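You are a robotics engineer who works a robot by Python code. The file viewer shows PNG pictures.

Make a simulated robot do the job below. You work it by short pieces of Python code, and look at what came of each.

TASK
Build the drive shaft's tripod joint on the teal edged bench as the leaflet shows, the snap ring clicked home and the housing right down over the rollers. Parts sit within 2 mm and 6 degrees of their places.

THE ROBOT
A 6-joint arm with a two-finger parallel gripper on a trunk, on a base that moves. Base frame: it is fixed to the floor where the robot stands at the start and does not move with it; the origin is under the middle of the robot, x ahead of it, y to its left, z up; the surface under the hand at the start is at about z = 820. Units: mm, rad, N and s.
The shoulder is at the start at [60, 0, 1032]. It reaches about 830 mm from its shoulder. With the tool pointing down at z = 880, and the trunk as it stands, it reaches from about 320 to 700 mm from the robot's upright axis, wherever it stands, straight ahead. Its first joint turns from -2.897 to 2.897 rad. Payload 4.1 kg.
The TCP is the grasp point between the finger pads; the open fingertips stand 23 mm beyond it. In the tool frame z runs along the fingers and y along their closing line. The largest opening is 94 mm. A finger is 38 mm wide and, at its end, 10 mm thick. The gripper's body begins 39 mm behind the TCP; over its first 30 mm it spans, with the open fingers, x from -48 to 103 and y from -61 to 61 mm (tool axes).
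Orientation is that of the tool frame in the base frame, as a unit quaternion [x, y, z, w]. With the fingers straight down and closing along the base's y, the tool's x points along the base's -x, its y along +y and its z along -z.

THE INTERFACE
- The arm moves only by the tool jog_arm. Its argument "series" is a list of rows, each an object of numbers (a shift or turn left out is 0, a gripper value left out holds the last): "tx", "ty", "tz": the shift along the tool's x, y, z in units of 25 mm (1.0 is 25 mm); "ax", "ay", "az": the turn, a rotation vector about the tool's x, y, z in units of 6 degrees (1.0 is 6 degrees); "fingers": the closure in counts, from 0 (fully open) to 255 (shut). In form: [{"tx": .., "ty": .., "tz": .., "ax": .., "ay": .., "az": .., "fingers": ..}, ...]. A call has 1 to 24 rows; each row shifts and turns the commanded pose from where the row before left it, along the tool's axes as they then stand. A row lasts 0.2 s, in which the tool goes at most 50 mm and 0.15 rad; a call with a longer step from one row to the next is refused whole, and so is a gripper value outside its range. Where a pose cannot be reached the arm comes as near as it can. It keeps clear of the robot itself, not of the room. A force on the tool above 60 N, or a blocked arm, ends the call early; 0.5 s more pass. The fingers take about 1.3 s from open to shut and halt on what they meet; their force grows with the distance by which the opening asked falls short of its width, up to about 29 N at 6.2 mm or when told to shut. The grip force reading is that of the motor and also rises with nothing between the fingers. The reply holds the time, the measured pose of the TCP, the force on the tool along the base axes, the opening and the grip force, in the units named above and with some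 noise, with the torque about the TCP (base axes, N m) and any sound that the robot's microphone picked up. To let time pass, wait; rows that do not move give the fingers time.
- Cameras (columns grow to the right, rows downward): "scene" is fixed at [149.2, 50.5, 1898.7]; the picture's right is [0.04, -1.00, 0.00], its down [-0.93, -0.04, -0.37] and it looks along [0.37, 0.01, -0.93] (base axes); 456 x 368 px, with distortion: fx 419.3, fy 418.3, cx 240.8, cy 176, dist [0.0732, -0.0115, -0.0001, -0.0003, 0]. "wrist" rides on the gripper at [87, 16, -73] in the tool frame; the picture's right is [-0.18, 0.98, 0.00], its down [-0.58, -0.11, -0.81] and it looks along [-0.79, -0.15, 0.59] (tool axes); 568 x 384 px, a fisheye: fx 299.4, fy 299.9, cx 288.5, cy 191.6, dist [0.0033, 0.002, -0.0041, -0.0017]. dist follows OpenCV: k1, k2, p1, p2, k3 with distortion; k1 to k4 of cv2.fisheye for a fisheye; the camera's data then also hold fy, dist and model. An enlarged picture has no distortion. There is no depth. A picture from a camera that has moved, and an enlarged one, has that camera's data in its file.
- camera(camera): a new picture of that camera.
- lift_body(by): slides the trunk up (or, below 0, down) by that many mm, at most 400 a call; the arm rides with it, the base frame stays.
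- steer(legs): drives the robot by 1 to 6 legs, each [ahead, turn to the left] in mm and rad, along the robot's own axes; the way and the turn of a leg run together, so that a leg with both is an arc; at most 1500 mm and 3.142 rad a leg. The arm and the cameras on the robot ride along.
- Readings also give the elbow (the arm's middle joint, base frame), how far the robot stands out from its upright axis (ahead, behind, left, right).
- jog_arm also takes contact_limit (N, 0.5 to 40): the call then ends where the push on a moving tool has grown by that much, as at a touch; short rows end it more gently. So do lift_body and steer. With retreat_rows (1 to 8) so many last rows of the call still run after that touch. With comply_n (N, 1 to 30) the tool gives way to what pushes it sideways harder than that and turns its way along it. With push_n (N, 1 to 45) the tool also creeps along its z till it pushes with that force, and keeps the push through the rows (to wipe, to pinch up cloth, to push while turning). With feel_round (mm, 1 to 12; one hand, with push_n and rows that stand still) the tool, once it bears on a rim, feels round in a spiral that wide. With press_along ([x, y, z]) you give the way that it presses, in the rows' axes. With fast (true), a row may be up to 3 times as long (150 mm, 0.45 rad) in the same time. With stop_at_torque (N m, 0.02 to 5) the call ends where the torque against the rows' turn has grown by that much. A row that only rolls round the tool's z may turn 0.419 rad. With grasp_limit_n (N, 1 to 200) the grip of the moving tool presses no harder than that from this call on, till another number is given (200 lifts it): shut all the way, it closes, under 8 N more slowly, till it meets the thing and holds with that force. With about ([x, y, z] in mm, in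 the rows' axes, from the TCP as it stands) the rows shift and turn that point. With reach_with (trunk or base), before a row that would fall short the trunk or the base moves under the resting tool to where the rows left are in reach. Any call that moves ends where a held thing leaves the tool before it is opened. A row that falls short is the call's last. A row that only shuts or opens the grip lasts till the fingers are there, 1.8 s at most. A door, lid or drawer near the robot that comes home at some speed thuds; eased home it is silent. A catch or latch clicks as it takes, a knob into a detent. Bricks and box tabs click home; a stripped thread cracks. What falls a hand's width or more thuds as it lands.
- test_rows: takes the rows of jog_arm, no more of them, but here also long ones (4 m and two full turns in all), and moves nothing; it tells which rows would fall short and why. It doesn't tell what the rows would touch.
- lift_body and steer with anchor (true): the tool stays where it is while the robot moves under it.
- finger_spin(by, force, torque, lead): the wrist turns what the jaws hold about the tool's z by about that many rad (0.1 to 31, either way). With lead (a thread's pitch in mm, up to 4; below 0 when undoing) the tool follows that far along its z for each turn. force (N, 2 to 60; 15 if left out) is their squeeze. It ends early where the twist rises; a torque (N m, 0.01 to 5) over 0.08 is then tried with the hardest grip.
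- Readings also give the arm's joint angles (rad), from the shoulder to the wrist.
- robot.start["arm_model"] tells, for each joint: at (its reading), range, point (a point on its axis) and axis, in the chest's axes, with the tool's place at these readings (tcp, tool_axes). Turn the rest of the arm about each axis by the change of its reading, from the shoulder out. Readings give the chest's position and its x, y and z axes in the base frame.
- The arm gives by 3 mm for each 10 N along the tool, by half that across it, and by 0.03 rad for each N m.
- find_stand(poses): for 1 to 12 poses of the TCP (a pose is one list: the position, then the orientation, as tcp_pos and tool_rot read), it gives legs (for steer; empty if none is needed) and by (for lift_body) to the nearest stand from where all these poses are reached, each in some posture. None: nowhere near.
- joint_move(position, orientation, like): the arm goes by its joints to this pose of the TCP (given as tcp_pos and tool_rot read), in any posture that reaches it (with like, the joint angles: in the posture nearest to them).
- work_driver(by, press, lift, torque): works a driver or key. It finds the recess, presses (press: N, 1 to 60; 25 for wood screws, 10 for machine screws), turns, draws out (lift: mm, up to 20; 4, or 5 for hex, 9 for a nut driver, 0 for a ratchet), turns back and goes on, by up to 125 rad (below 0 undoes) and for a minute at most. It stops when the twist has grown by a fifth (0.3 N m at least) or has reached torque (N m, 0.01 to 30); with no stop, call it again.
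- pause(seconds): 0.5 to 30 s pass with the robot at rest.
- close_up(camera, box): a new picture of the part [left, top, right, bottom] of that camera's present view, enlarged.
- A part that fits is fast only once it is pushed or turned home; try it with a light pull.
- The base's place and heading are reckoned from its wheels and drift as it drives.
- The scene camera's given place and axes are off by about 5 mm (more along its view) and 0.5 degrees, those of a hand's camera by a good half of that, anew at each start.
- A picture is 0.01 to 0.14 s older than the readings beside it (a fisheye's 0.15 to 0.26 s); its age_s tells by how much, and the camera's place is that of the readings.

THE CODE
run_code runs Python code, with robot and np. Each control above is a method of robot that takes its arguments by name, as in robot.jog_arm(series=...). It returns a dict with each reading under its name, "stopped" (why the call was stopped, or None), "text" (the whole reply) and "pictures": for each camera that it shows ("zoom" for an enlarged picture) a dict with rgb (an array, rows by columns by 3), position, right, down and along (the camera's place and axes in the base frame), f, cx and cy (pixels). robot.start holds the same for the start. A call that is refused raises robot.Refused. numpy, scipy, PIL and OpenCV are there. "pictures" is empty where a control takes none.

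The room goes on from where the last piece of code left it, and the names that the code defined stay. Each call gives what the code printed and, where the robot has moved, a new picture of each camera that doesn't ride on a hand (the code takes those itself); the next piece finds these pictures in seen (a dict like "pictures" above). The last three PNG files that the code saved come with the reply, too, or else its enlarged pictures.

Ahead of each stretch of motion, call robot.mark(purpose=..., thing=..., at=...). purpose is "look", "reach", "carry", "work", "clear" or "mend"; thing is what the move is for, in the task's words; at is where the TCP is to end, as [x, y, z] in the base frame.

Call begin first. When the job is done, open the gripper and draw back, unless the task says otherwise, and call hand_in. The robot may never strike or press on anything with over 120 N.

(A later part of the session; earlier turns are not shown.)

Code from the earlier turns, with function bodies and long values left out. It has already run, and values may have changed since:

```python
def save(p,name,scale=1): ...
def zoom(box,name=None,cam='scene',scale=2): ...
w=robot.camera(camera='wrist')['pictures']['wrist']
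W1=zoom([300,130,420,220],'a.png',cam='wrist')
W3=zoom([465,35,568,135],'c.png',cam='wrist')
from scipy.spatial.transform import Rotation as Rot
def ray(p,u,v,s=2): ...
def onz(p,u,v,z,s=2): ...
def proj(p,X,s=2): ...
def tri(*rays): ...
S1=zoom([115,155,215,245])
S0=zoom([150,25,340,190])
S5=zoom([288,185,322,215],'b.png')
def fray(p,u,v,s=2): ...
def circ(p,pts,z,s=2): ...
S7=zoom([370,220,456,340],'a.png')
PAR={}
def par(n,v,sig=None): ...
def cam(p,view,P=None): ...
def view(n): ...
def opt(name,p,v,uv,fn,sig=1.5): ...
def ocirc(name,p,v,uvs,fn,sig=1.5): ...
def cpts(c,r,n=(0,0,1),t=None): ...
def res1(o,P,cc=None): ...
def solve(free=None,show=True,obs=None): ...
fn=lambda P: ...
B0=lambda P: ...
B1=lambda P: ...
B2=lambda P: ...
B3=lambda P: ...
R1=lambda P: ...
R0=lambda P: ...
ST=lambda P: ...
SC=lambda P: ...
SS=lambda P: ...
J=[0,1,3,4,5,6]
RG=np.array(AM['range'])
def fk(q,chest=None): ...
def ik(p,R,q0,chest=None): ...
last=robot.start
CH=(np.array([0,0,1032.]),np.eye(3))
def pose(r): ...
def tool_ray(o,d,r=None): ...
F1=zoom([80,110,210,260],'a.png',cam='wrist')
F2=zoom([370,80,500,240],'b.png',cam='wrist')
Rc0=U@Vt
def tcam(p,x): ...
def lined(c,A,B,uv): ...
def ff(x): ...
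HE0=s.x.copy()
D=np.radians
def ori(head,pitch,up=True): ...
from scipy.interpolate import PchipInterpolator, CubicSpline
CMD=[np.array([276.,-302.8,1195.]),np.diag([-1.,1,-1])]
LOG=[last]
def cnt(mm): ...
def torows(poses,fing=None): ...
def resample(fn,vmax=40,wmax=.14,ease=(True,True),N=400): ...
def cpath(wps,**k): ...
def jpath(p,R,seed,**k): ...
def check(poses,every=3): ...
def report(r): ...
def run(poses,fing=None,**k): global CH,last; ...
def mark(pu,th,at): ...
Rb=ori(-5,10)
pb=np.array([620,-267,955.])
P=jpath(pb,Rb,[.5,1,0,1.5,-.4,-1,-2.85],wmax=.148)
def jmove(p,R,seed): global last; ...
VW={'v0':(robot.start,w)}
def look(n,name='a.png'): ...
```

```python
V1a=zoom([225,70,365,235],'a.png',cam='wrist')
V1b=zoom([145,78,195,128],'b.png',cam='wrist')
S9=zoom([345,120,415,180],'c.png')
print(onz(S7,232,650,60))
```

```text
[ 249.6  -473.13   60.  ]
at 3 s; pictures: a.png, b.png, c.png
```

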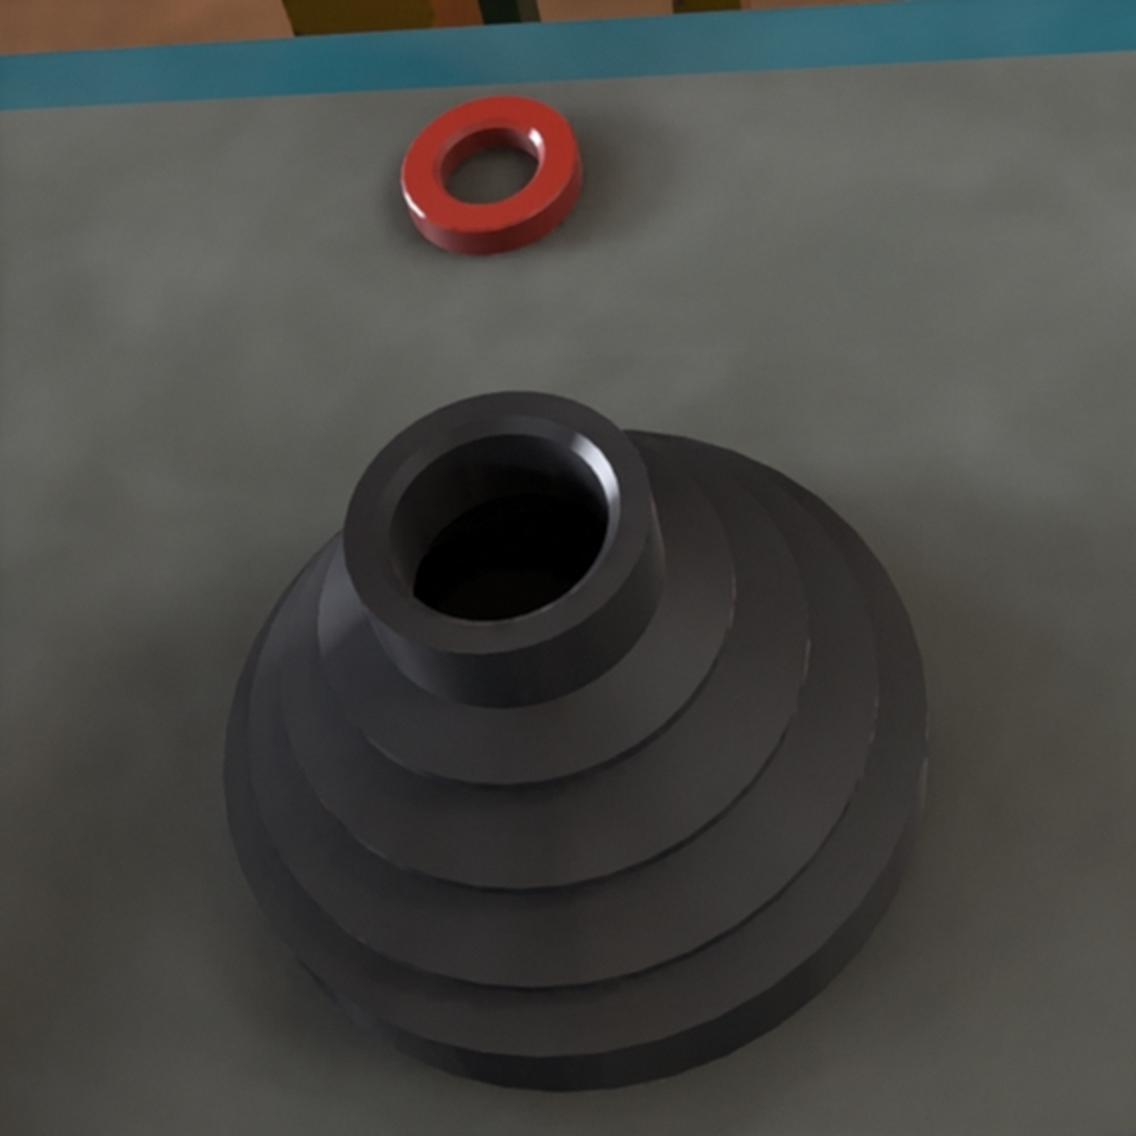

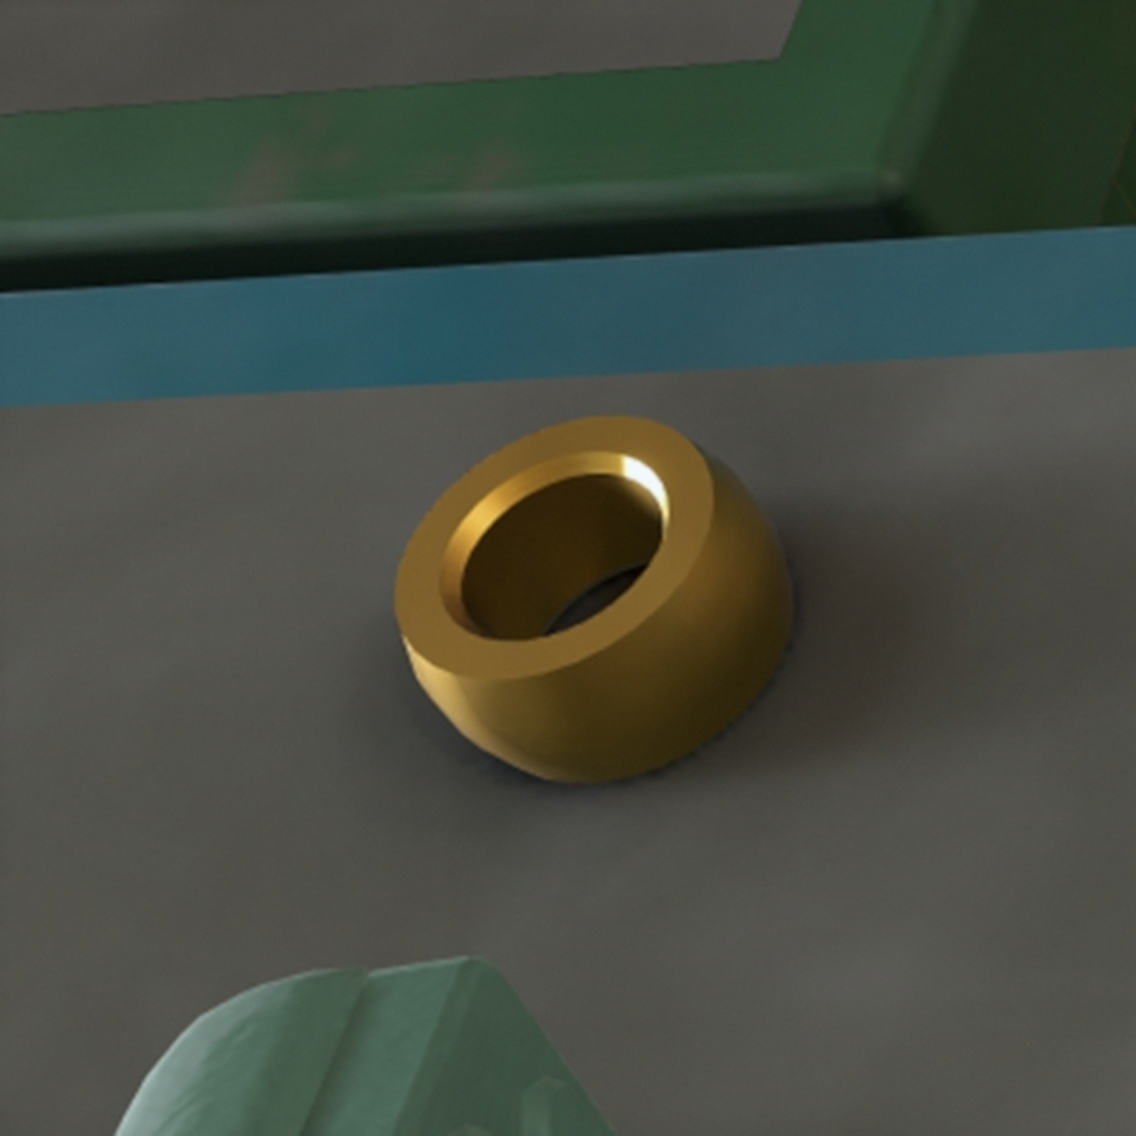

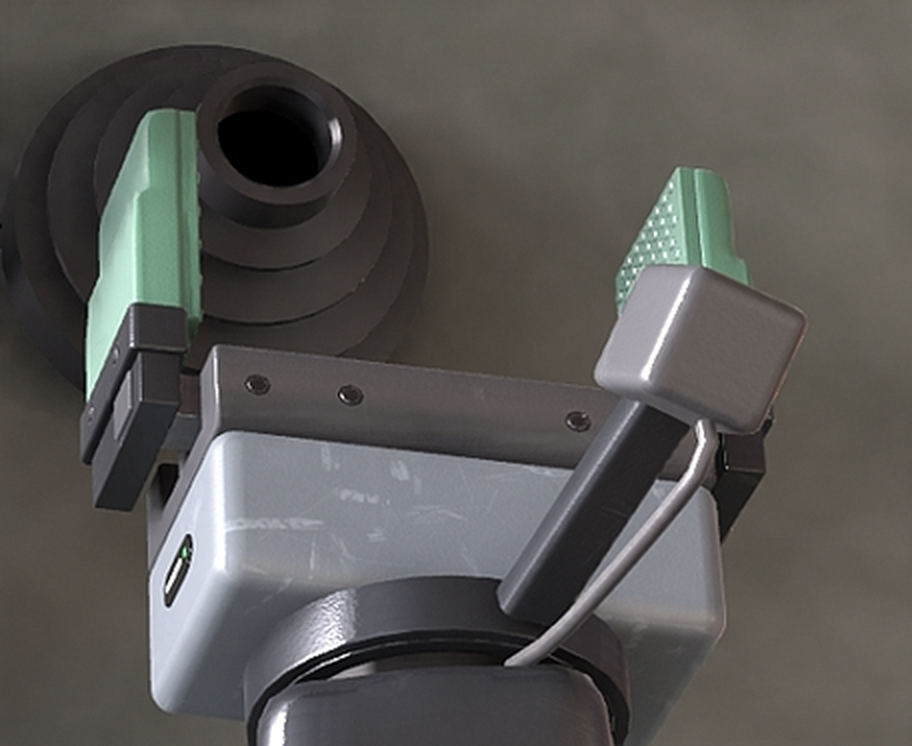

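```python
def best(r):
    p,R=pose(r);a,B,_=fk(r['joint angles'],(np.array(r['chest position']),np.array(r['chest axes']).T))
    return (p+2*a)/3,Rot.from_matrix([R,B]).mean(weights=[1,3]).as_matrix()
TP={k:best(v[0]) for k,v in VW.items()};TP['tool']=(np.zeros(3),np.eye(3))
def look(n,name='a.png'):
    w=robot.camera(camera='wrist')['pictures']['wrist'];VW[n]=(last,w);view(n);TP[n]=best(last)
    if name:save(w,name,2)
    p,R=TP[n];print(n,p,'cam in tool',R.T@(w['position']-p),'tcp-best',pose(last)[0]-p,(Rot.from_matrix(pose(last)[1]@R.T).as_rotvec()*1e3).round(1))
    return w
par('wrist',[87,16,-73,0,0,0],[3,3,4,.005,.005,.005]);PAR['wrist']=HE0[:6].copy()
def tp(v,P=None):
    P=P or PAR;p,R=TP[v]
    if v in P: p=p+P[v][:3];R=Rot.from_rotvec(P[v][3:]).as_matrix()@R
    return p,R
def T(v,X,P=None):
    p,R=tp(v,P);return p+R@np.array(X,float)
def cam(p,view,P=None):
    P=P or PAR
    if view=='scene':
        R=np.array([p['right'],p['down'],p['along']],float).T;U,_,Vt=np.linalg.svd(R);R=U@Vt;e=P['scene']
        o=p['position']+R@e[:3]
    else:
        a,B=tp(view,P);e=P['wrist'];o=a+B@e[:3];R=B@Rc0
    R=R@Rot.from_rotvec(e[3:]).as_matrix()
    return dict(position=o,right=R[:,0],down=R[:,1],along=R[:,2],f=p['f'],cx=p['cx'],cy=p['cy'],rgb=p['rgb'])
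par('pad',[18.5,47,23,-27.5],[.7,.4,.7,3])
pd=lambda a,b,c:(lambda P:np.array([a*P['pad'][0],b*P['pad'][1],P['pad'][c]]))
for F,uv,a,sg in ((F1,(763,182),(1,-1,2),4),(F1,(1019,536),(-1,-1,2),4),(F1,(481,895),(1,-1,3),4),(F2,(203,191),(1,1,2),4),(F2,(150,588),(-1,1,2),8),(F2,(456,882),(1,1,3),5)):
    opt('pad',F,'tool',uv,pd(*a),sg)
opt('padS',S9,'scene',(679,167),lambda P:T('v1',pd(1,1,2)(P),P));opt('padS',S9,'scene',(195,111),lambda P:T('v1',pd(1,-1,2)(P),P));opt('padS',S9,'scene',(616,273),lambda P:T('v1',pd(-1,1,2)(P),P),2)
ocirc('B2',V1a,'v1',[(344,540),(520,391),(652,505),(480,653),(400,428),(600,602)],B2,2)
ocirc('B3',V1a,'v1',[(666,565),(500,707),(600,670),(400,670)],B3,3)
ocirc('B1',V1a,'v1',[(223,765),(640,431),(928,720),(550,1057),(800,490),(300,572)],B1,3)
ocirc('B0',V1a,'v1',[(560,1091),(750,1042),(400,1050)],B0,3)
ocirc('R1',V1a,'v1',[(402,180),(505,96),(578,150),(470,233)],R1,2);ocirc('R0',V1a,'v1',[(475,254),(582,170)],R0,2)
par('rC',[836,-133]);par('rA',[582,305]);par('rB',[418,260]);par('rold',[12.5,14,9.2,8.2])
RT=lambda n,i=0:(lambda P:(np.r_[P[n],P['T']+P['rold'][1]],P['rold'][i]));RB=lambda n:(lambda P:(np.r_[P[n],P['T']],P['rold'][0]))
ocirc('rC',V1b,'v1',[(395,602),(615,416),(714,495),(490,678),(500,448),(640,620)],RT('rC'),3)
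ocirc('rCi',V1b,'v1',[(441,585),(600,451),(669,510),(510,641)],RT('rC',2),3)
ocirc('rCb',V1b,'v1',[(590,783),(700,746)],RB('rC'),4)
opt('rC',W1,'v0',(838,745),lambda P:RT('rC')(P)[0],2)
opt('rA',W3,'v0',(847,760),lambda P:RT('rA')(P)[0],2);opt('rA',S1,'scene',(350,130),lambda P:RT('rA')(P)[0]);opt('rB',S1,'scene',(435.5,615),lambda P:RT('rB')(P)[0])
solve()
c=cam(S9,'scene');wc=cam(V1a,'v1');p,R=tp('v1')
for back in (20,25,30):
    pl=wc['position']-wc['along']*back;Q=[]
    for u,v in ((692,265),(810,312),(760,437),(642,392)):
        o,d=ray(c,u,v);X=o+d*((pl-o)@wc['along'])/(d@wc['along']);Q.append(R.T@(X-p))
    print(back,np.array(Q).round(0).tolist(),np.mean(Q,0),R.T@(pl-p))
```

```text
scene [ 1.49  6.08 -1.13 -0.93 -1.3  -1.83] +- [1.71 1.92 2.21 1.54 1.38 1.87]
wrist [ 87.48  20.09 -71.13  -1.55   3.89  -2.96] +- [0.48 0.23 0.72 1.3  1.37 1.53]
v0 [ 0.2   0.29  0.12 -0.27 -0.33  0.9 ] +- [0.5  0.47 0.48 1.24 1.38 1.43]
T [821.33] +- [0.96]
boot [ 693.76 -265.49] +- [0.9  0.49]
bootd [46.77 13.53 17.41 59.69 47.96] +- [0.14 0.29 0.09 0.32 0.32]
ring [ 803.98 -266.76] +- [1.16 0.58]
ringd [14.53  4.72] +- [0.12 0.3 ]
shaft [465.34 -93.17 964.35] +- [0.8  0.64 0.93]
shaftd [  6.48  17.9   40.76  11.89 114.  ] +- [0.1  0.1  0.77 0.21 0.8 ]
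bz [12.51] +- [0.9]
b_nr [ 414.09 -134.91] +- [0.81 0.66]
b_nl [441.66 -30.31] +- [0.91 0.86]
b_fr [ 489.4  -154.88] +- [0.91 0.62]
b_fl [516.92 -50.72] +- [1.07 0.91]
hous [483.44  71.75 934.39] +- [1.08 1.12 1.21]
cross [470.28 199.98] +- [1.14 1.42]
ch [6.71] +- [1.]
lbl [683.8  306.53] +- [1.84 1.76]
v1 [-0.14 -0.27 -0.13  0.44 -0.53 -0.35] +- [0.49 0.47 0.48 1.39 1.42 1.37]
pad [ 18.49  47.95  22.6  -29.25] +- [0.21 0.23 0.56 0.64]
rC [ 830.04 -126.59] +- [1.32 0.79]
rA [572.93 308.73] +- [1.38 1.55]
rB [409.81 262.67] +- [1.25 1.56]
rold [13.38 11.88  9.62  8.2 ] +- [   0.14    0.31    0.15 1000.  ]
bad [('B0', 'scene', 3.3), ('B1', 'scene', 2.2), ('B2', 'v1', 2.0)]
20 [[111.0, 13.0, -76.0], [105.0, 35.0, -78.0], [92.0, 30.0, -97.0], [98.0, 7.0, -95.0]] [101.15  21.29 -86.33] [103.38  22.95 -82.92]
25 [[115.0, 11.0, -79.0], [109.0, 33.0, -82.0], [96.0, 28.0, -100.0], [102.0, 6.0, -98.0]] [105.33  19.63 -89.58] [107.35  23.67 -85.87]
30 [[119.0, 10.0, -82.0], [113.0, 32.0, -85.0], [100.0, 26.0, -103.0], [106.0, 4.0, -101.0]] [109.51  17.98 -92.82] [111.33  24.38 -88.82]
at 3 s; pictures: none, as the robot has not moved
```

```python
Rg=ori(-5,0);pg=np.r_[PAR['boot'],889.3]-14*Rg[:,2]
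mark('reach','boot',pg)
P=cpath([(pg+[-8,0.7,12],ori(-5,2))],vmax=22);check(P)
run(P,cnt(62))
if not last['stopped']:
    run(cpath([(pg,Rg)],vmax=6),contact_limit=6)
print(best(last)[0]-pg)
look('v2',None);V2=zoom([170,90,400,260],'a.png',cam='wrist');Z=zoom([320,110,420,240],'b.png')
```

```text
0  [ 627. -267.  948.] cam [ 572. -280. 1058.] wr [ 452. -251.  976.] q [ 0.57  0.77  1.76 -0.63 -0.89 -2.79] 0.03
3  [ 667. -264.  907.] cam [ 600. -276. 1010.] wr [ 490. -248.  916.] q [ 0.52  0.98  1.57 -0.53 -1.   -2.86] 0.07
4  [ 672. -264.  901.] cam [ 604. -276. 1004.] wr [ 496. -248.  908.] q [ 0.52  1.01  1.54 -0.52 -1.01 -2.86] 0.03
t 4.8 tcp [ 672.9 -263.   901.5] d [1.09 0.57 0.2 ] dR [-1.  2.  2.] F [0.9, 0.4, 0.6] M [0.03, 0.0, -0.02] w 61.8 0.1 stop: None
{"joints allow a turn about the tool's z of": [5.76, 0.0]}
t 5.9 tcp [ 679.2 -264.1  889.6] d [-0.61  0.17  0.3 ] dR [ 3.  4. -0.] F [-0.7, 0.7, -0.1] M [0.01, 0.01, 0.03] w 61.8 0.0 stop: None
{"joints allow a turn about the tool's z of": [5.76, 0.0]}
[ 0.19 -0.25 -0.17]
v2 [ 680.   -264.52  889.13] cam in tool [ 87.16  17.12 -74.31] tcp-best [-0.8   0.42  0.47] [-0.4 -0.5 -1.9]
at 6 s; pictures: scene, a.png, b.png
```

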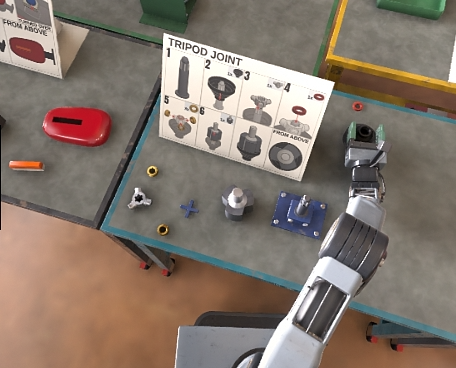

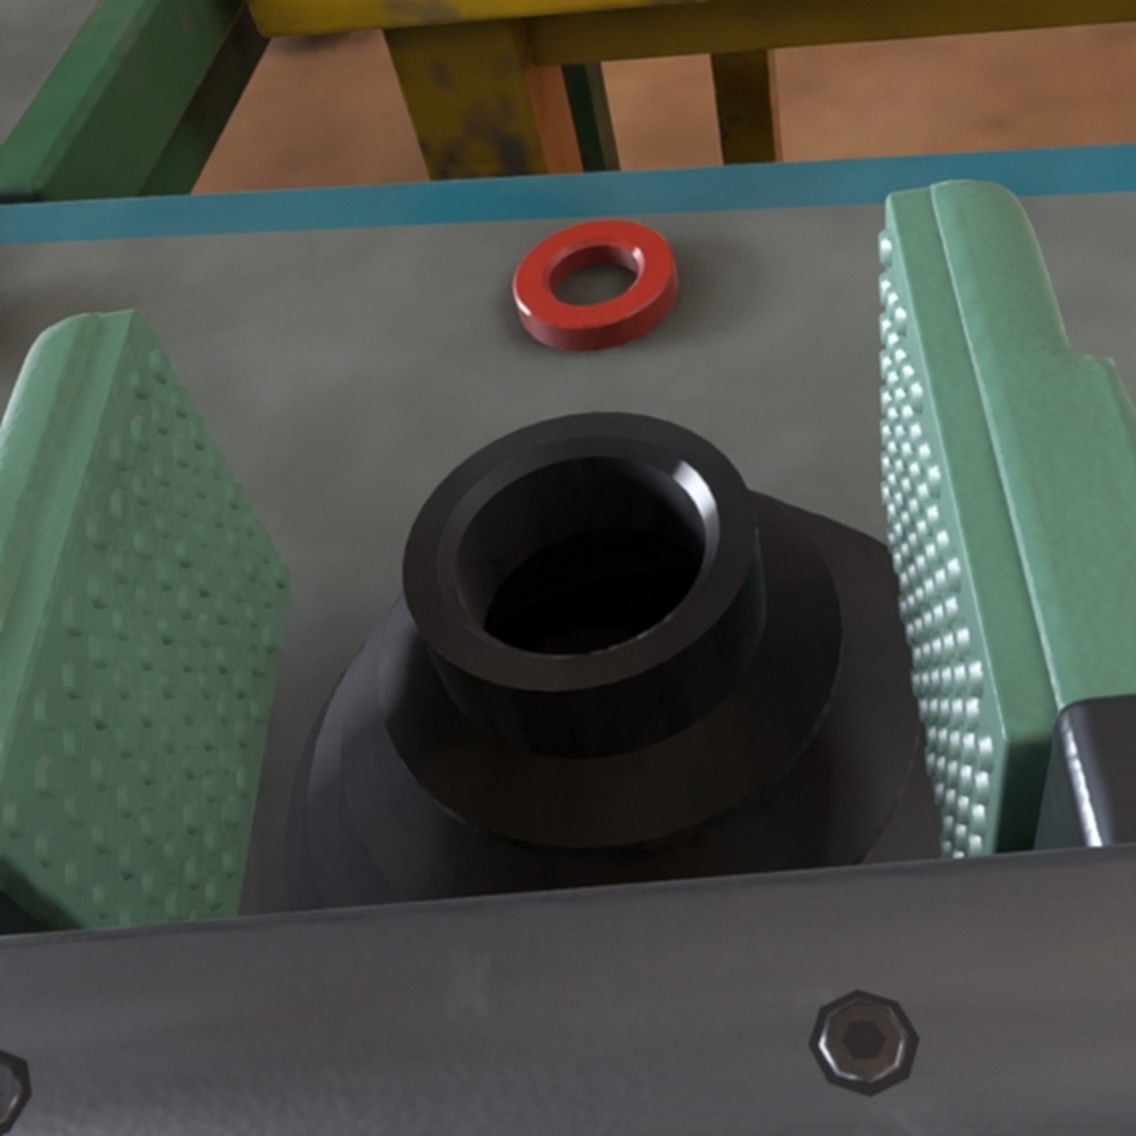

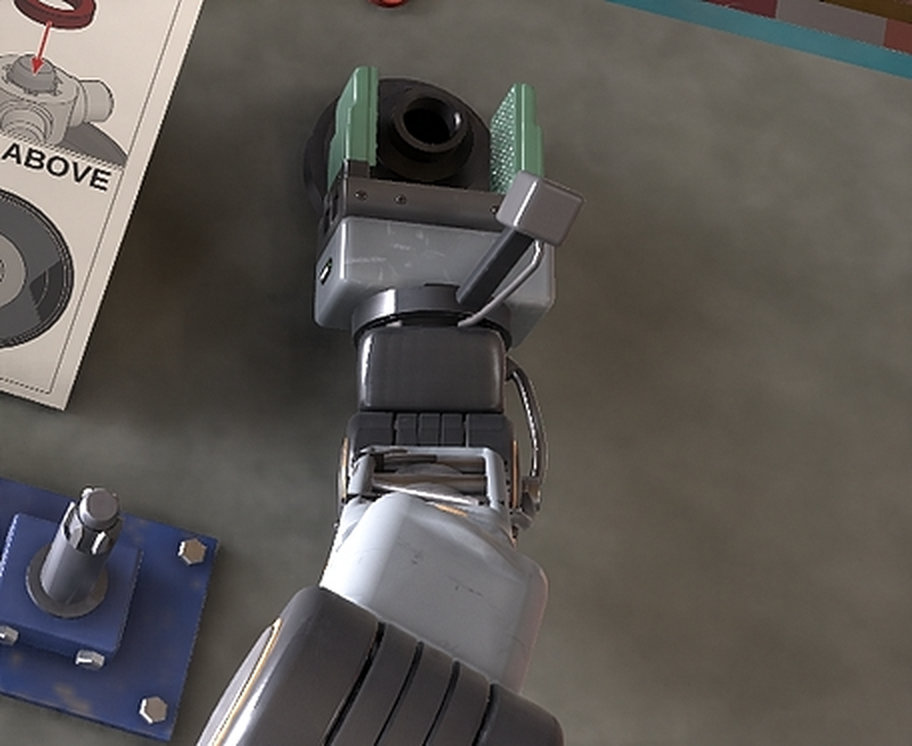

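```python
ocirc('B2',V2,'v2',[(403,572),(605,411),(755,520),(555,691),(470,461),(690,640)],B2,2)
ocirc('B3',V2,'v2',[(766,600),(575,757),(700,714)],B3,3)
ocirc('R1',V2,'v2',[(514,290),(610,220),(675,265),(580,330)],R1,2);ocirc('R0',V2,'v2',[(582,351)],R0,2)
solve(show=['scene','wrist','T','boot','shaft','v2','bootd'])
p,R=tp('v2');print('neck top in tool',R.T@(B2(PAR)[0]-p))
def grip(mm=None,**k):
    global last
    last=robot.jog_arm(series=[{'fingers':255. if mm is None else cnt(mm)}],**k);LOG.append(last);report(last)
grip()
Rs=ori(15,0,False);ps=np.r_[PAR['shaft'][:2],975]-14*Rs[:,2]
def roll(R,deg): return R@Rot.from_rotvec([0,0,D(deg)]).as_matrix()
P=cpath([(pg+[-4,0,35],Rg),([625,-262,985],roll(ori(-3,0),45)),([555,-235,1005],roll(ori(3,0),100)),([480,-160,1006],roll(ori(11,0),155)),(ps+[0,-3,26],roll(ori(15,0),178)),(ps,Rs)],wmax=.148)
check(P)
V2g=zoom([170,90,400,260],'a.png',cam='wrist')
```

```text
scene [ 1.22  5.7  -1.94 -0.79 -0.92 -0.39] +- [1.71 1.9  2.04 1.52 1.36 1.82]
wrist [ 87.6   20.23 -71.04  -1.42   2.91  -2.28] +- [0.47 0.22 0.66 1.21 1.28 1.52]
T [820.3] +- [0.83]
boot [ 694.47 -266.39] +- [0.81 0.49]
bootd [46.87 13.56 17.39 59.72 48.02] +- [0.13 0.29 0.09 0.3  0.31]
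shaft [465.82 -93.42 963.74] +- [0.77 0.62 0.88]
v2 [-0.16  0.81  0.51  0.67 -0.24  0.79] +- [0.41 0.5  0.49 1.52 1.35 1.44]
bad [('B0', 'scene', 3.3), ('B1', 'scene', 2.3), ('B2', 'v2', 2.0)]
neck top in tool [-9.55  1.47 14.85]
t 6.9 tcp [ 679.1 -264.2  889.6] d [-0.71  0.07  0.3 ] dR [ 4. -4.  1.] F [-0.4, 1.0, 2.6] M [0.0, -0.07, -0.01] w 33.7 29.1 stop: None
{'mean force': [-0.09, 0.17, 0.7], "joints allow a turn about the tool's z of": [5.76, 0.0]}
0  [ 678. -264.  909.] cam [ 607. -276. 1009.] wr [ 502. -249.  909.] q [ 0.51  1.02  1.51 -0.5  -1.02 -2.86] 0.05
3  [ 650. -263.  968.] cam [ 577. -310. 1056.] wr [ 473. -250.  969.] q [ 0.54  0.82  1.68 -0.57 -1.01 -2.46] 0.16
6  [ 624. -262.  986.] cam [ 549. -343. 1042.] wr [ 447. -253.  986.] q [ 0.58  0.74  1.78 -0.62 -1.04 -1.99] 0.15
9  [ 592. -253.  998.] cam [ 522. -354. 1013.] wr [ 415. -252.  998.] q [ 0.62  0.65  1.9  -0.7  -1.1  -1.53] 0.15
12  [ 560. -238. 1005.] cam [ 495. -338.  975.] wr [ 383. -246. 1005.] q [ 0.65  0.58  2.02 -0.77 -1.16 -1.09] 0.15
15  [ 525. -213. 1006.] cam [ 463. -295.  938.] wr [ 349. -231. 1005.] q [ 0.67  0.5   2.16 -0.84 -1.24 -0.67] 0.14
18  [ 491. -175. 1006.] cam [ 429. -226.  912.] wr [ 316. -205. 1005.] q [ 0.67  0.43  2.31 -0.88 -1.31 -0.27] 0.13
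21  [ 457. -116. 1004.] cam [ 388. -129.  903.] wr [ 286. -159. 1005.] q [ 0.61  0.34  2.49 -0.89 -1.36  0.1 ] 0.11
23  [452. -97. 975.] cam [380. -98. 875.] wr [ 281. -143.  975.] q [ 0.57  0.44  2.52 -0.84 -1.45  0.14] 0.06
at 7 s; pictures: scene, a.png
```

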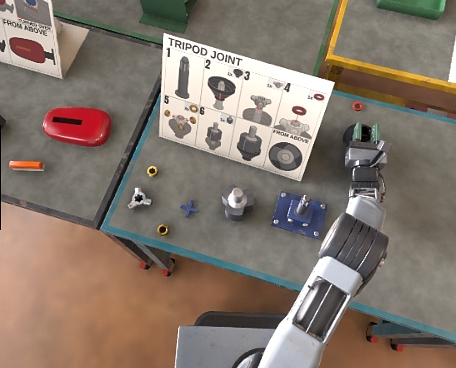

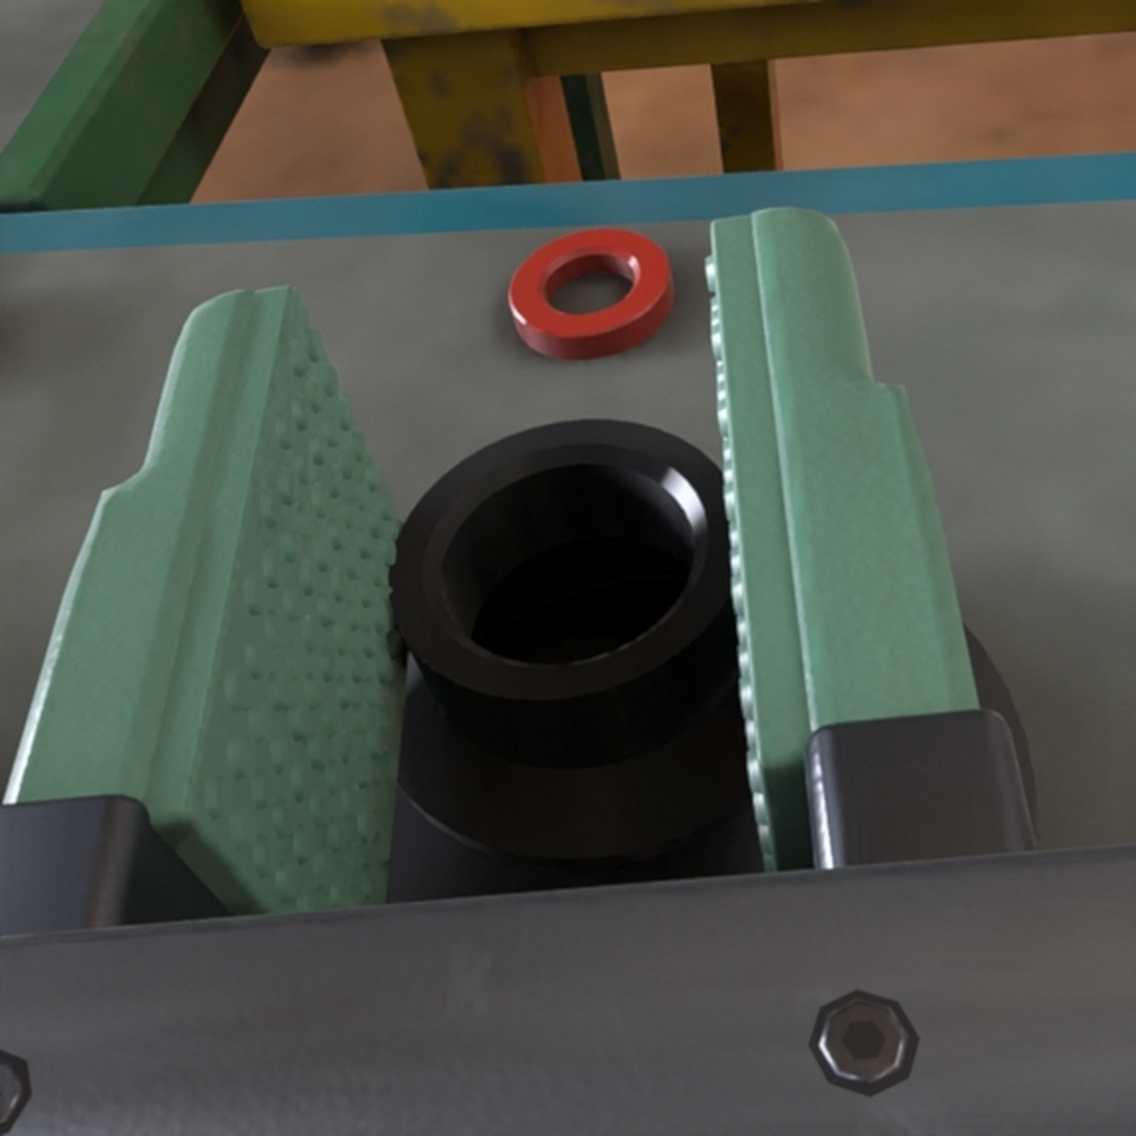

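```python
ps=np.r_[PAR['shaft'][:2],988]-14.8*Rs[:,2]
mark('carry','boot',ps)
P=cpath([(pg+[-4,0,35],Rg),([625,-262,985],roll(ori(-3,0),45)),([555,-235,1005],roll(ori(3,0),100)),([480,-160,1006],roll(ori(11,0),155)),(ps,Rs)],wmax=.148);print(len(P))
run(P)
look('v3',None);V3=zoom([170,0,400,230],'a.png',cam='wrist');Z=zoom([260,150,360,270],'b.png');save(VW['v3'][1],'c.png',2)
```

```text
24
t 12.2 tcp [450.9 -99.1 988.7] d [-0.62 -1.85  0.7 ] dR [ 0.  0. -1.] F [0.7, -0.7, -1.6] M [0.0, -0.01, 0.01] w 33.7 29.3 stop: None
{"joints allow a turn about the tool's z of": [2.793, -3.142]}
v3 [451.47 -99.11 988.22] cam in tool [ 87.2   17.01 -74.31] tcp-best [-0.57  0.01  0.48] [-0.3 -1.   0.5]
at 12 s; pictures: scene, a.png, b.png, c.png
```

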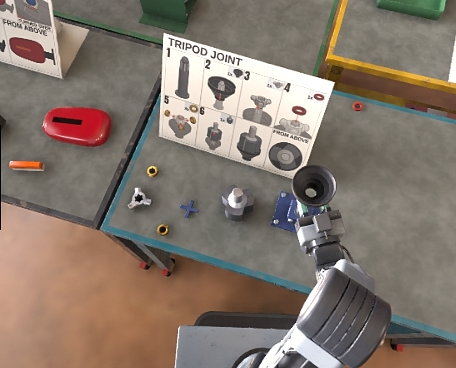

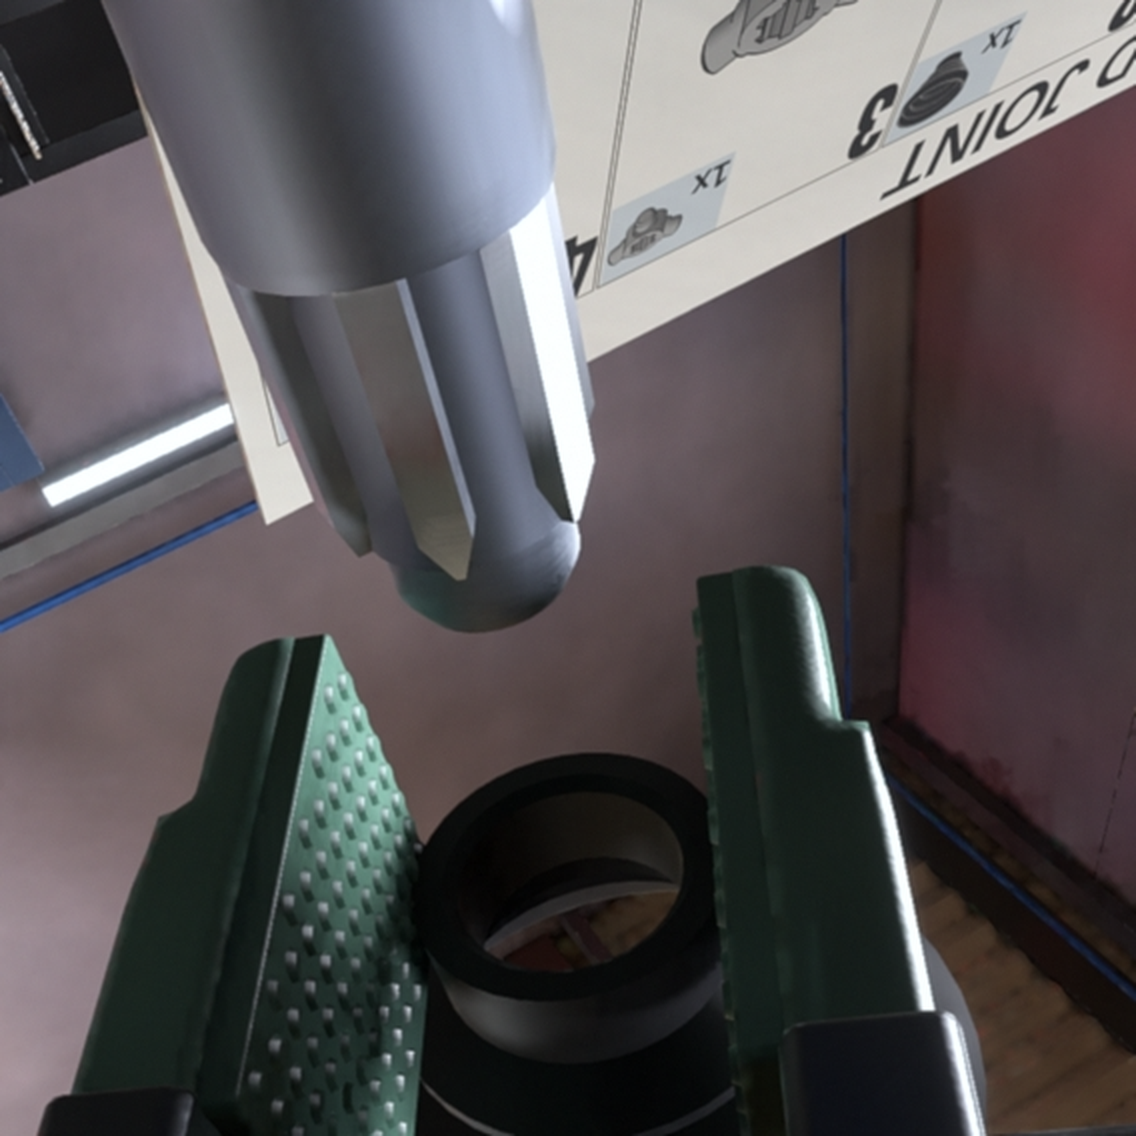

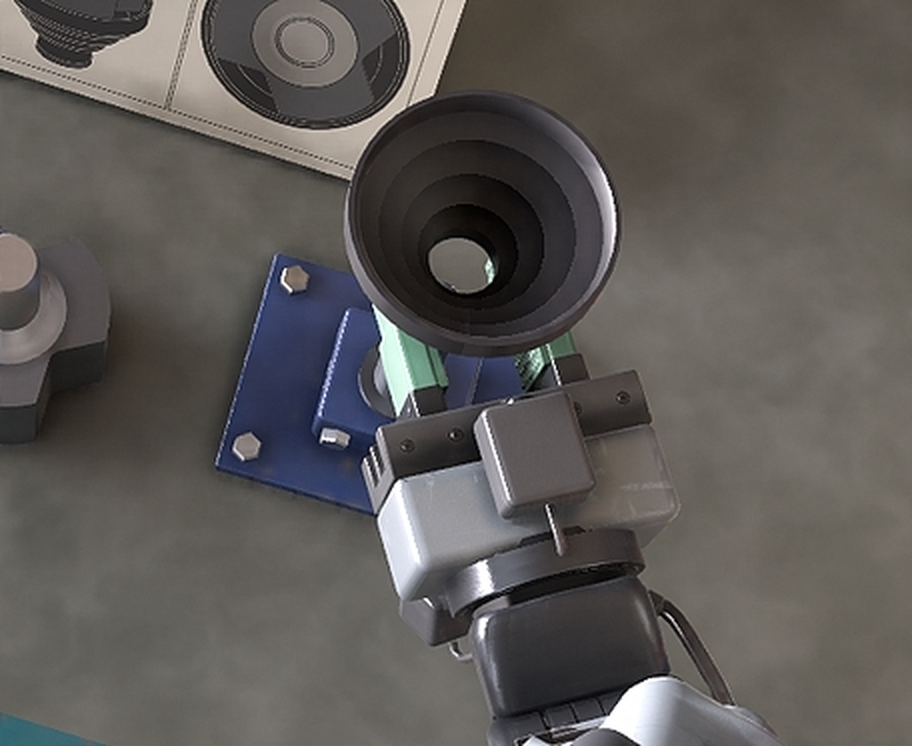

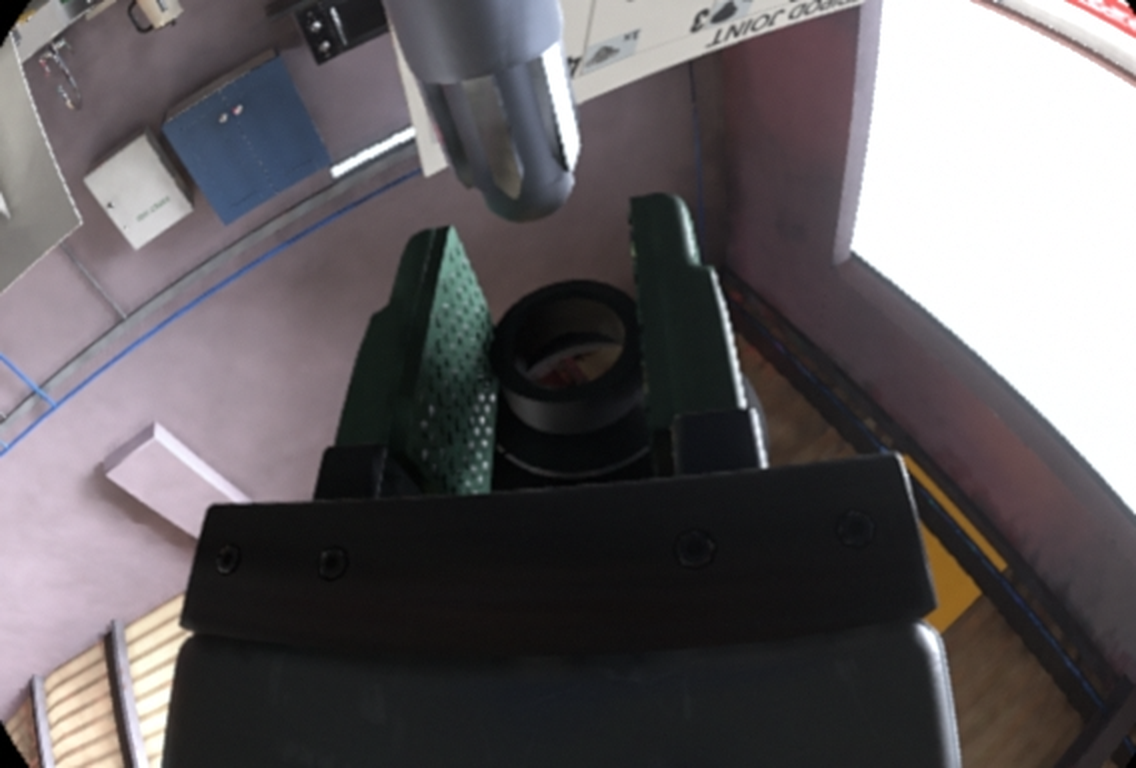

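```python
ocirc('SS',V3,'v3',[(553,180),(510,232),(400,280),(300,296),(225,276)],SS,2)
par('spl',[15,11.6,135])
SP=lambda k:(lambda P:np.r_[P['shaft'][:2]+P['spl'][1]*np.array([np.cos(D(P['spl'][0]+60*k)),np.sin(D(P['spl'][0]+60*k))]),P['T']+P['spl'][2]])
for uv,k in (((461,580),3),((576,520),2),((360,556),4)):opt('spl',V3,'v3',uv,SP(k),3)
for uv,k in (((381,313),1),((418,412),2),((524,443),3),((606,378),4)):opt('spl',S5,'scene',uv,SP(k),4)
par('neck',[-9.5,0,14.8],[1,.3,2])
ocirc('neck',V3,'tool',[(417,897),(600,753),(565,1001),(680,773),(480,792)],lambda P:(P['neck'],P['bootd'][2],(1,0,0)),2)
par('ltr',[700,-140,1085]);opt('ltr',V3,'v3',(267,524),lambda P:P['ltr'],3);opt('ltr',S0,'scene',(863,257),lambda P:P['ltr'],2)
solve(show=['scene','wrist','T','shaft','shaftd','v3','spl','neck','ltr'])
p,R=tp('v3');print('shaft top in tool',R.T@(PAR['shaft']-p),'neck - shaft',T('v3',PAR['neck'])-PAR['shaft'])
```

```text
scene [ 1.    4.67 -0.95 -0.3  -1.25  2.71] +- [1.67 1.87 2.02 1.52 1.45 1.82]
wrist [ 86.94  20.29 -69.78  -3.79   2.06  -2.23] +- [0.52 0.24 0.72 1.25 1.33 1.52]
T [818.8] +- [0.89]
shaft [467.88 -92.75 961.09] +- [0.78 0.51 0.92]
shaftd [  6.54  18.    39.52  11.   110.53] +- [0.12 0.09 0.76 0.23 0.97]
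v3 [  -1.4     0.26    3.05   24.42 -285.79   -3.96] +- [ 0.95  0.45  1.76  7.69 44.33  3.17]
spl [ 14.95   9.6  135.25] +- [1.16 0.28 0.91]
neck [-24.58  -0.23  17.74] +- [20.71  0.33  2.76]
ltr [ 661.63 -142.92 1149.78] +- [ 7.07  2.2  10.52]
bad [('hous', 'scene', 2.2), ('B0', 'scene', 3.0), ('B1', 'scene', 2.1), ('ST', 'scene', 2.4), ('SS', 'scene', 3.1), ('SS', 'v0', 3.8), ('padS', 'scene', 2.8), ('padS', 'scene', 2.3), ('B2', 'v1', 2.3), ('rA', 'v0', 2.9), ('SS', 'v3', 2.9), ('spl', 'v3', 3.4), ('spl', 'v3', 3.8), ('spl', 'v3', 3.2), ('spl', 'scene', 3.9), ('spl', 'scene', 3.4), ('neck', 'tool', 32.2), ('ltr', 'v3', 2.3), ('ltr', 'scene', 16.0)]
shaft top in tool [34.1   2.97  9.66] neck - shaft [-8.21 -2.47 58.7 ]
at 12 s; pictures: none, as the robot has not moved
```

```python
for q in (V3,VW['v3'][1],V2,VW['v2'][1]): print({k:v for k,v in q.items() if k!='rgb'},q['rgb'].shape)
```

```text
{'position': array([ 375.2, -101.8,  901.1]), 'right': array([-0.25,  0.95,  0.18]), 'down': array([-0.75, -0.31,  0.58]), 'along': array([0.61, 0.01, 0.79]), 'f': 598.3, 'cx': 293.6, 'cy': 480.2, 'age_s': 0.189} (568, 568, 3)
{'position': array([ 375.2, -101.8,  901.1]), 'right': array([-0.25,  0.95,  0.18]), 'down': array([-0.75, -0.31,  0.58]), 'along': array([0.61, 0.01, 0.79]), 'f': 299.4, 'cx': 288.5, 'cy': 191.6, 'fy': 299.9, 'dist': array([ 0.,  0., -0., -0.]), 'model': 'fisheye', 'age_s': 0.189} (384, 568, 3)
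{'position': array([ 604.9, -275.5,  976.6]), 'right': array([-0.09, -0.98, -0.19]), 'down': array([-0.8 ,  0.18, -0.58]), 'along': array([ 0.6 ,  0.1 , -0.79]), 'f': 674.1, 'cx': 293.4, 'cy': 326.7, 'age_s': 0.205} (568, 568, 3)
{'position': array([ 604.9, -275.5,  976.6]), 'right': array([-0.09, -0.98, -0.19]), 'down': array([-0.8 ,  0.18, -0.58]), 'along': array([ 0.6 ,  0.1 , -0.79]), 'f': 299.4, 'cx': 288.5, 'cy': 191.6, 'fy': 299.9, 'dist': array([ 0.,  0., -0., -0.]), 'model': 'fisheye', 'age_s': 0.205} (384, 568, 3)
at 12 s; pictures: none, as the robot has not moved
```

```python
def res1(o,P,cc=None):
    name,k,p,v,uv,fn,sig=o
    if cc is None:cc={}
    if (id(p),v) not in cc: cc[id(p),v]=cam(p,v,P)
    c=cc[id(p),v]
    if k=='pt': return (proj(c,fn(P))-uv).ravel()/sig
    q=proj(c,cpts(*fn(P))); m=(q[1:]+q[:-1])/2; t=q[1:]-q[:-1]; t/=np.linalg.norm(t,axis=1)[:,None]
    i=((uv[:,None]-m[None])**2).sum(2).argmin(1); d=uv-m[i]
    return (d[:,0]*t[i,1]-d[:,1]*t[i,0])/sig
PAR['v3'][:]=0;PAR['neck']=np.array([-9.5,0,14.8]);PAR['ltr']=np.array([700,-140,1085.])
solve(show=False)
solve(show=['scene','wrist','T','shaft','shaftd','v3','spl','neck','ltr'])
p,R=tp('v3');print('shaft top in tool',R.T@(PAR['shaft']-p),'neck - shaft',T('v3',PAR['neck'])-PAR['shaft'])
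```

```text
scene [ 1.73  5.42 -0.61 -0.39 -1.09  0.12] +- [1.51 1.78 1.89 1.46 1.31 1.64]
wrist [ 87.09  20.15 -70.25  -1.78   2.73  -2.22] +- [0.42 0.22 0.54 1.19 1.26 1.45]
T [819.57] +- [0.68]
shaft [466.98 -93.64 962.57] +- [0.6  0.43 0.58]
shaftd [  6.5   17.93  40.57  11.73 113.53] +- [0.11 0.09 0.7  0.12 0.64]
v3 [-0.69  0.39  0.43  0.37  0.04 -0.44] +- [0.6  0.41 0.51 1.46 1.5  1.48]
spl [ 14.6   10.28 135.69] +- [0.83 0.17 0.67]
neck [-10.35   0.54  14.82] +- [0.65 0.24 0.74]
ltr [ 705.53 -142.65 1085.97] +- [1.27 0.88 1.03]
bad [('B0', 'scene', 3.2), ('B1', 'scene', 2.3), ('B2', 'v1', 2.1), ('spl', 'scene', 2.5)]
shaft top in tool [26.07  0.72 16.98] neck - shaft [-2.01 -0.75 36.42]
at 12 s; pictures: none, as the robot has not moved
```

```python
def sync(v=None):
    CMD[:]=tp(v) if v else best(last)
sync('v3')
SH=PAR['shaft'][:2].copy();nk=PAR['neck'].copy();nk[1]=.3
def at(X,R,off): return (np.array(X,float)-R@np.array(off,float),R)
R3=ori(15,3,False)
mark('carry','boot',at(np.r_[SH,946.5],R3,nk)[0])
P=cpath([at(np.r_[SH,975],ori(15,2,False),nk),at(np.r_[SH,946.5],R3,nk)],vmax=5);check(P,6)
run(P,contact_limit=6)
look('v4',None);V4=zoom([170,0,400,230],'a.png',cam='wrist');Z=zoom([260,150,360,270],'b.png')
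print(T('v4',nk))
```

```text
0  [451. -99. 986.] cam [378. -99. 887.] wr [ 280. -144.  987.] q [ 0.58  0.39  2.53 -0.85 -1.41  0.17] 0.01
6  [452. -98. 958.] cam [ 376. -100.  861.] wr [ 282. -144.  965.] q [ 0.58  0.48  2.51 -0.85 -1.43  0.12] 0.02
11  [452. -98. 937.] cam [ 375. -100.  841.] wr [ 281. -144.  946.] q [ 0.58  0.56  2.49 -0.84 -1.45  0.07] 0.01
t 15.1 tcp [452.5 -97.1 936. ] d [ 0.26  0.8  -0.94] dR [-4. -2. -1.] F [0.5, 0.1, -0.6] M [0.01, 0.04, 0.01] w 33.7 29.4 stop: None
{"joints allow a turn about the tool's z of": [2.793, -2.967]}
v4 [453.08 -97.27 935.7 ] cam in tool [ 87.14  16.56 -73.33] tcp-best [-0.58  0.17  0.3 ] [-0.6  0.1 -0.4]
[467.81 -92.98 945.27]
at 15 s; pictures: scene, a.png, b.png
```

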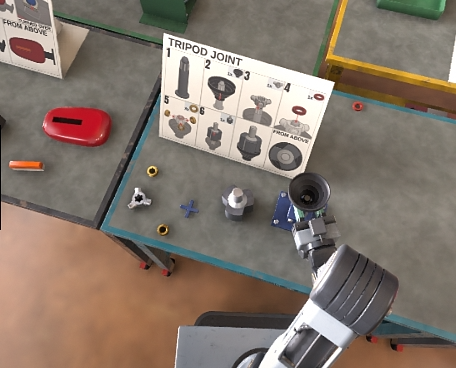

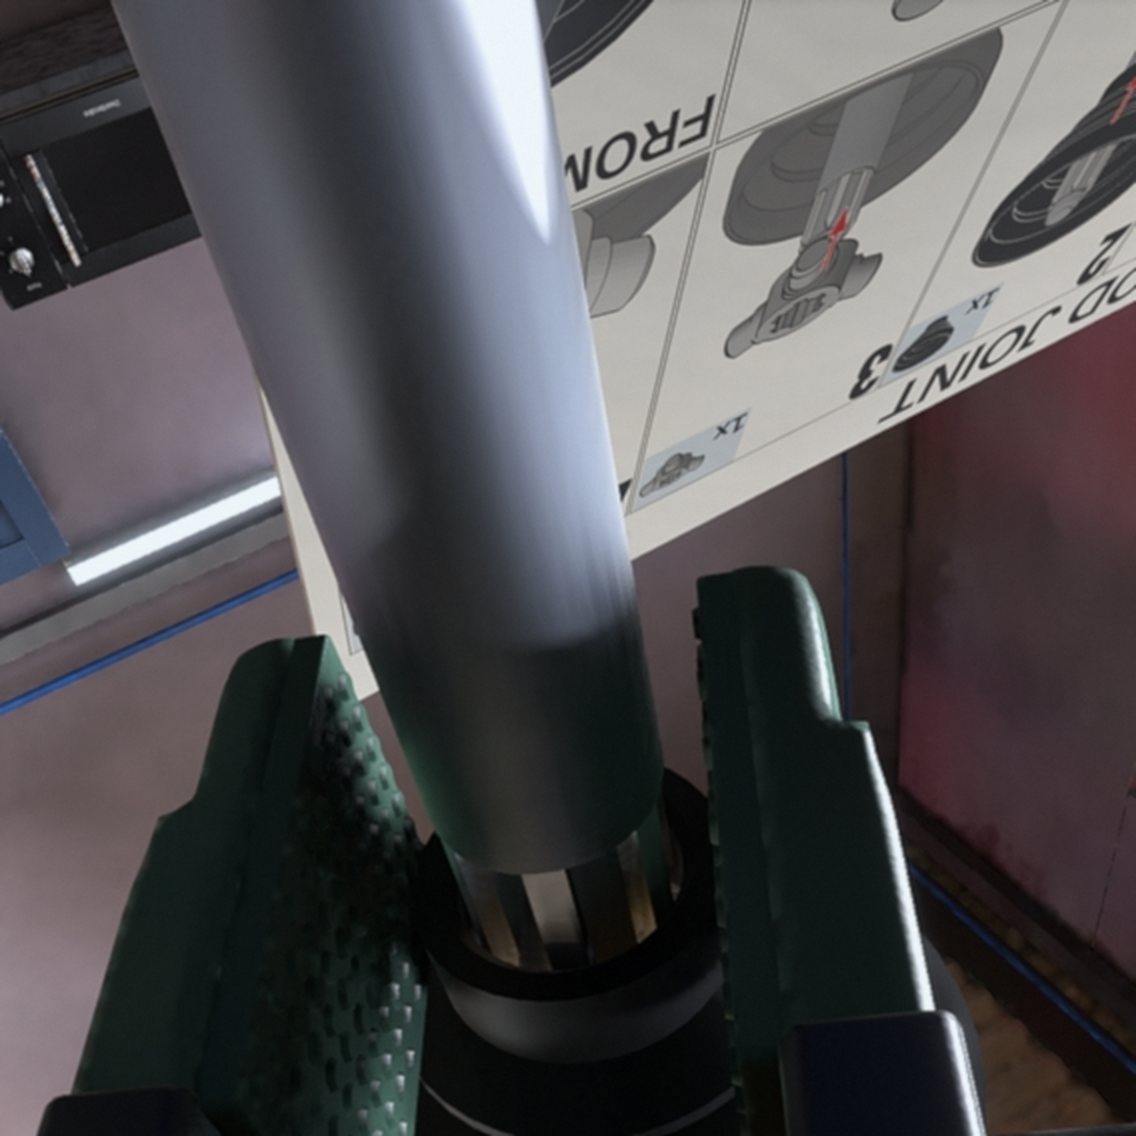

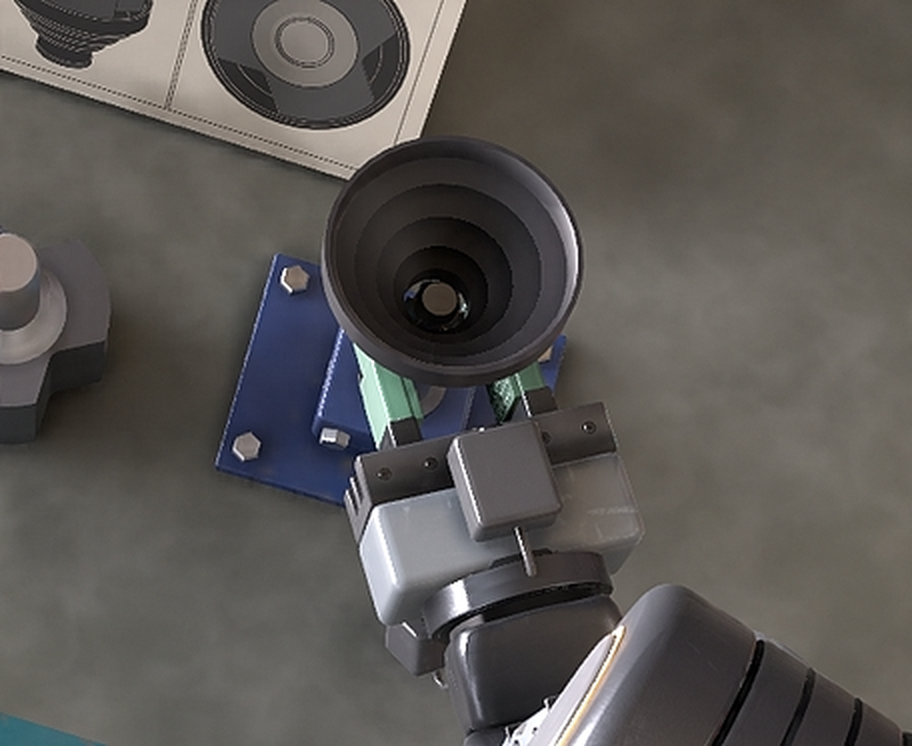

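```python
sync('v4')
P=[];Fg=[]
for i in range(1,15):
    s=max(0,(i-3)/11);th=3+29*s
    Zc=824+135*np.cos(D(th))-94*np.sin(D(th))+7*s
    P.append(at(np.r_[SH+[.4,.3],Zc],ori(15,th,False),[-19,0,14.8+5*s]));Fg.append(cnt(min(84,34+i*5.5)))
check(P,4)
mark('carry','boot',P[-1][0])
run(P,Fg,contact_limit=7)
look('v5');Z=zoom([260,150,360,270],'b.png')
```

```text
0  [452. -97. 936.] cam [375. -99. 839.] wr [ 281. -143.  945.] q [ 0.57  0.56  2.49 -0.84 -1.46  0.07] 0.01
4  [450. -98. 929.] cam [ 364. -102.  840.] wr [ 281. -143.  954.] q [ 0.58  0.52  2.5  -0.85 -1.35  0.09] 0.05
8  [445. -99. 913.] cam [ 346. -107.  841.] wr [ 284. -143.  970.] q [ 0.57  0.46  2.51 -0.88 -1.13  0.14] 0.05
12  [ 442. -100.  895.] cam [ 331. -111.  842.] wr [ 293. -140.  982.] q [ 0.54  0.42  2.49 -0.92 -0.91  0.21] 0.05
13  [ 441. -100.  890.] cam [ 328. -112.  842.] wr [ 296. -139.  984.] q [ 0.53  0.42  2.49 -0.93 -0.86  0.22] 0.05
t 23.6 tcp [442.  -99.3 890.9] d [0.57 1.   0.85] dR [1. 1. 1.] F [-0.1, 0.5, 0.6] M [-0.04, -0.03, -0.01] w 83.5 0.0 stop: None
{"joints allow a turn about the tool's z of": [2.793, -3.142]}
v5 [442.1  -99.98 890.92] cam in tool [ 86.63  15.87 -74.87] tcp-best [-0.1   0.68 -0.02] [0.5 0.5 0. ]
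at 24 s; pictures: scene, a.png, b.png
```

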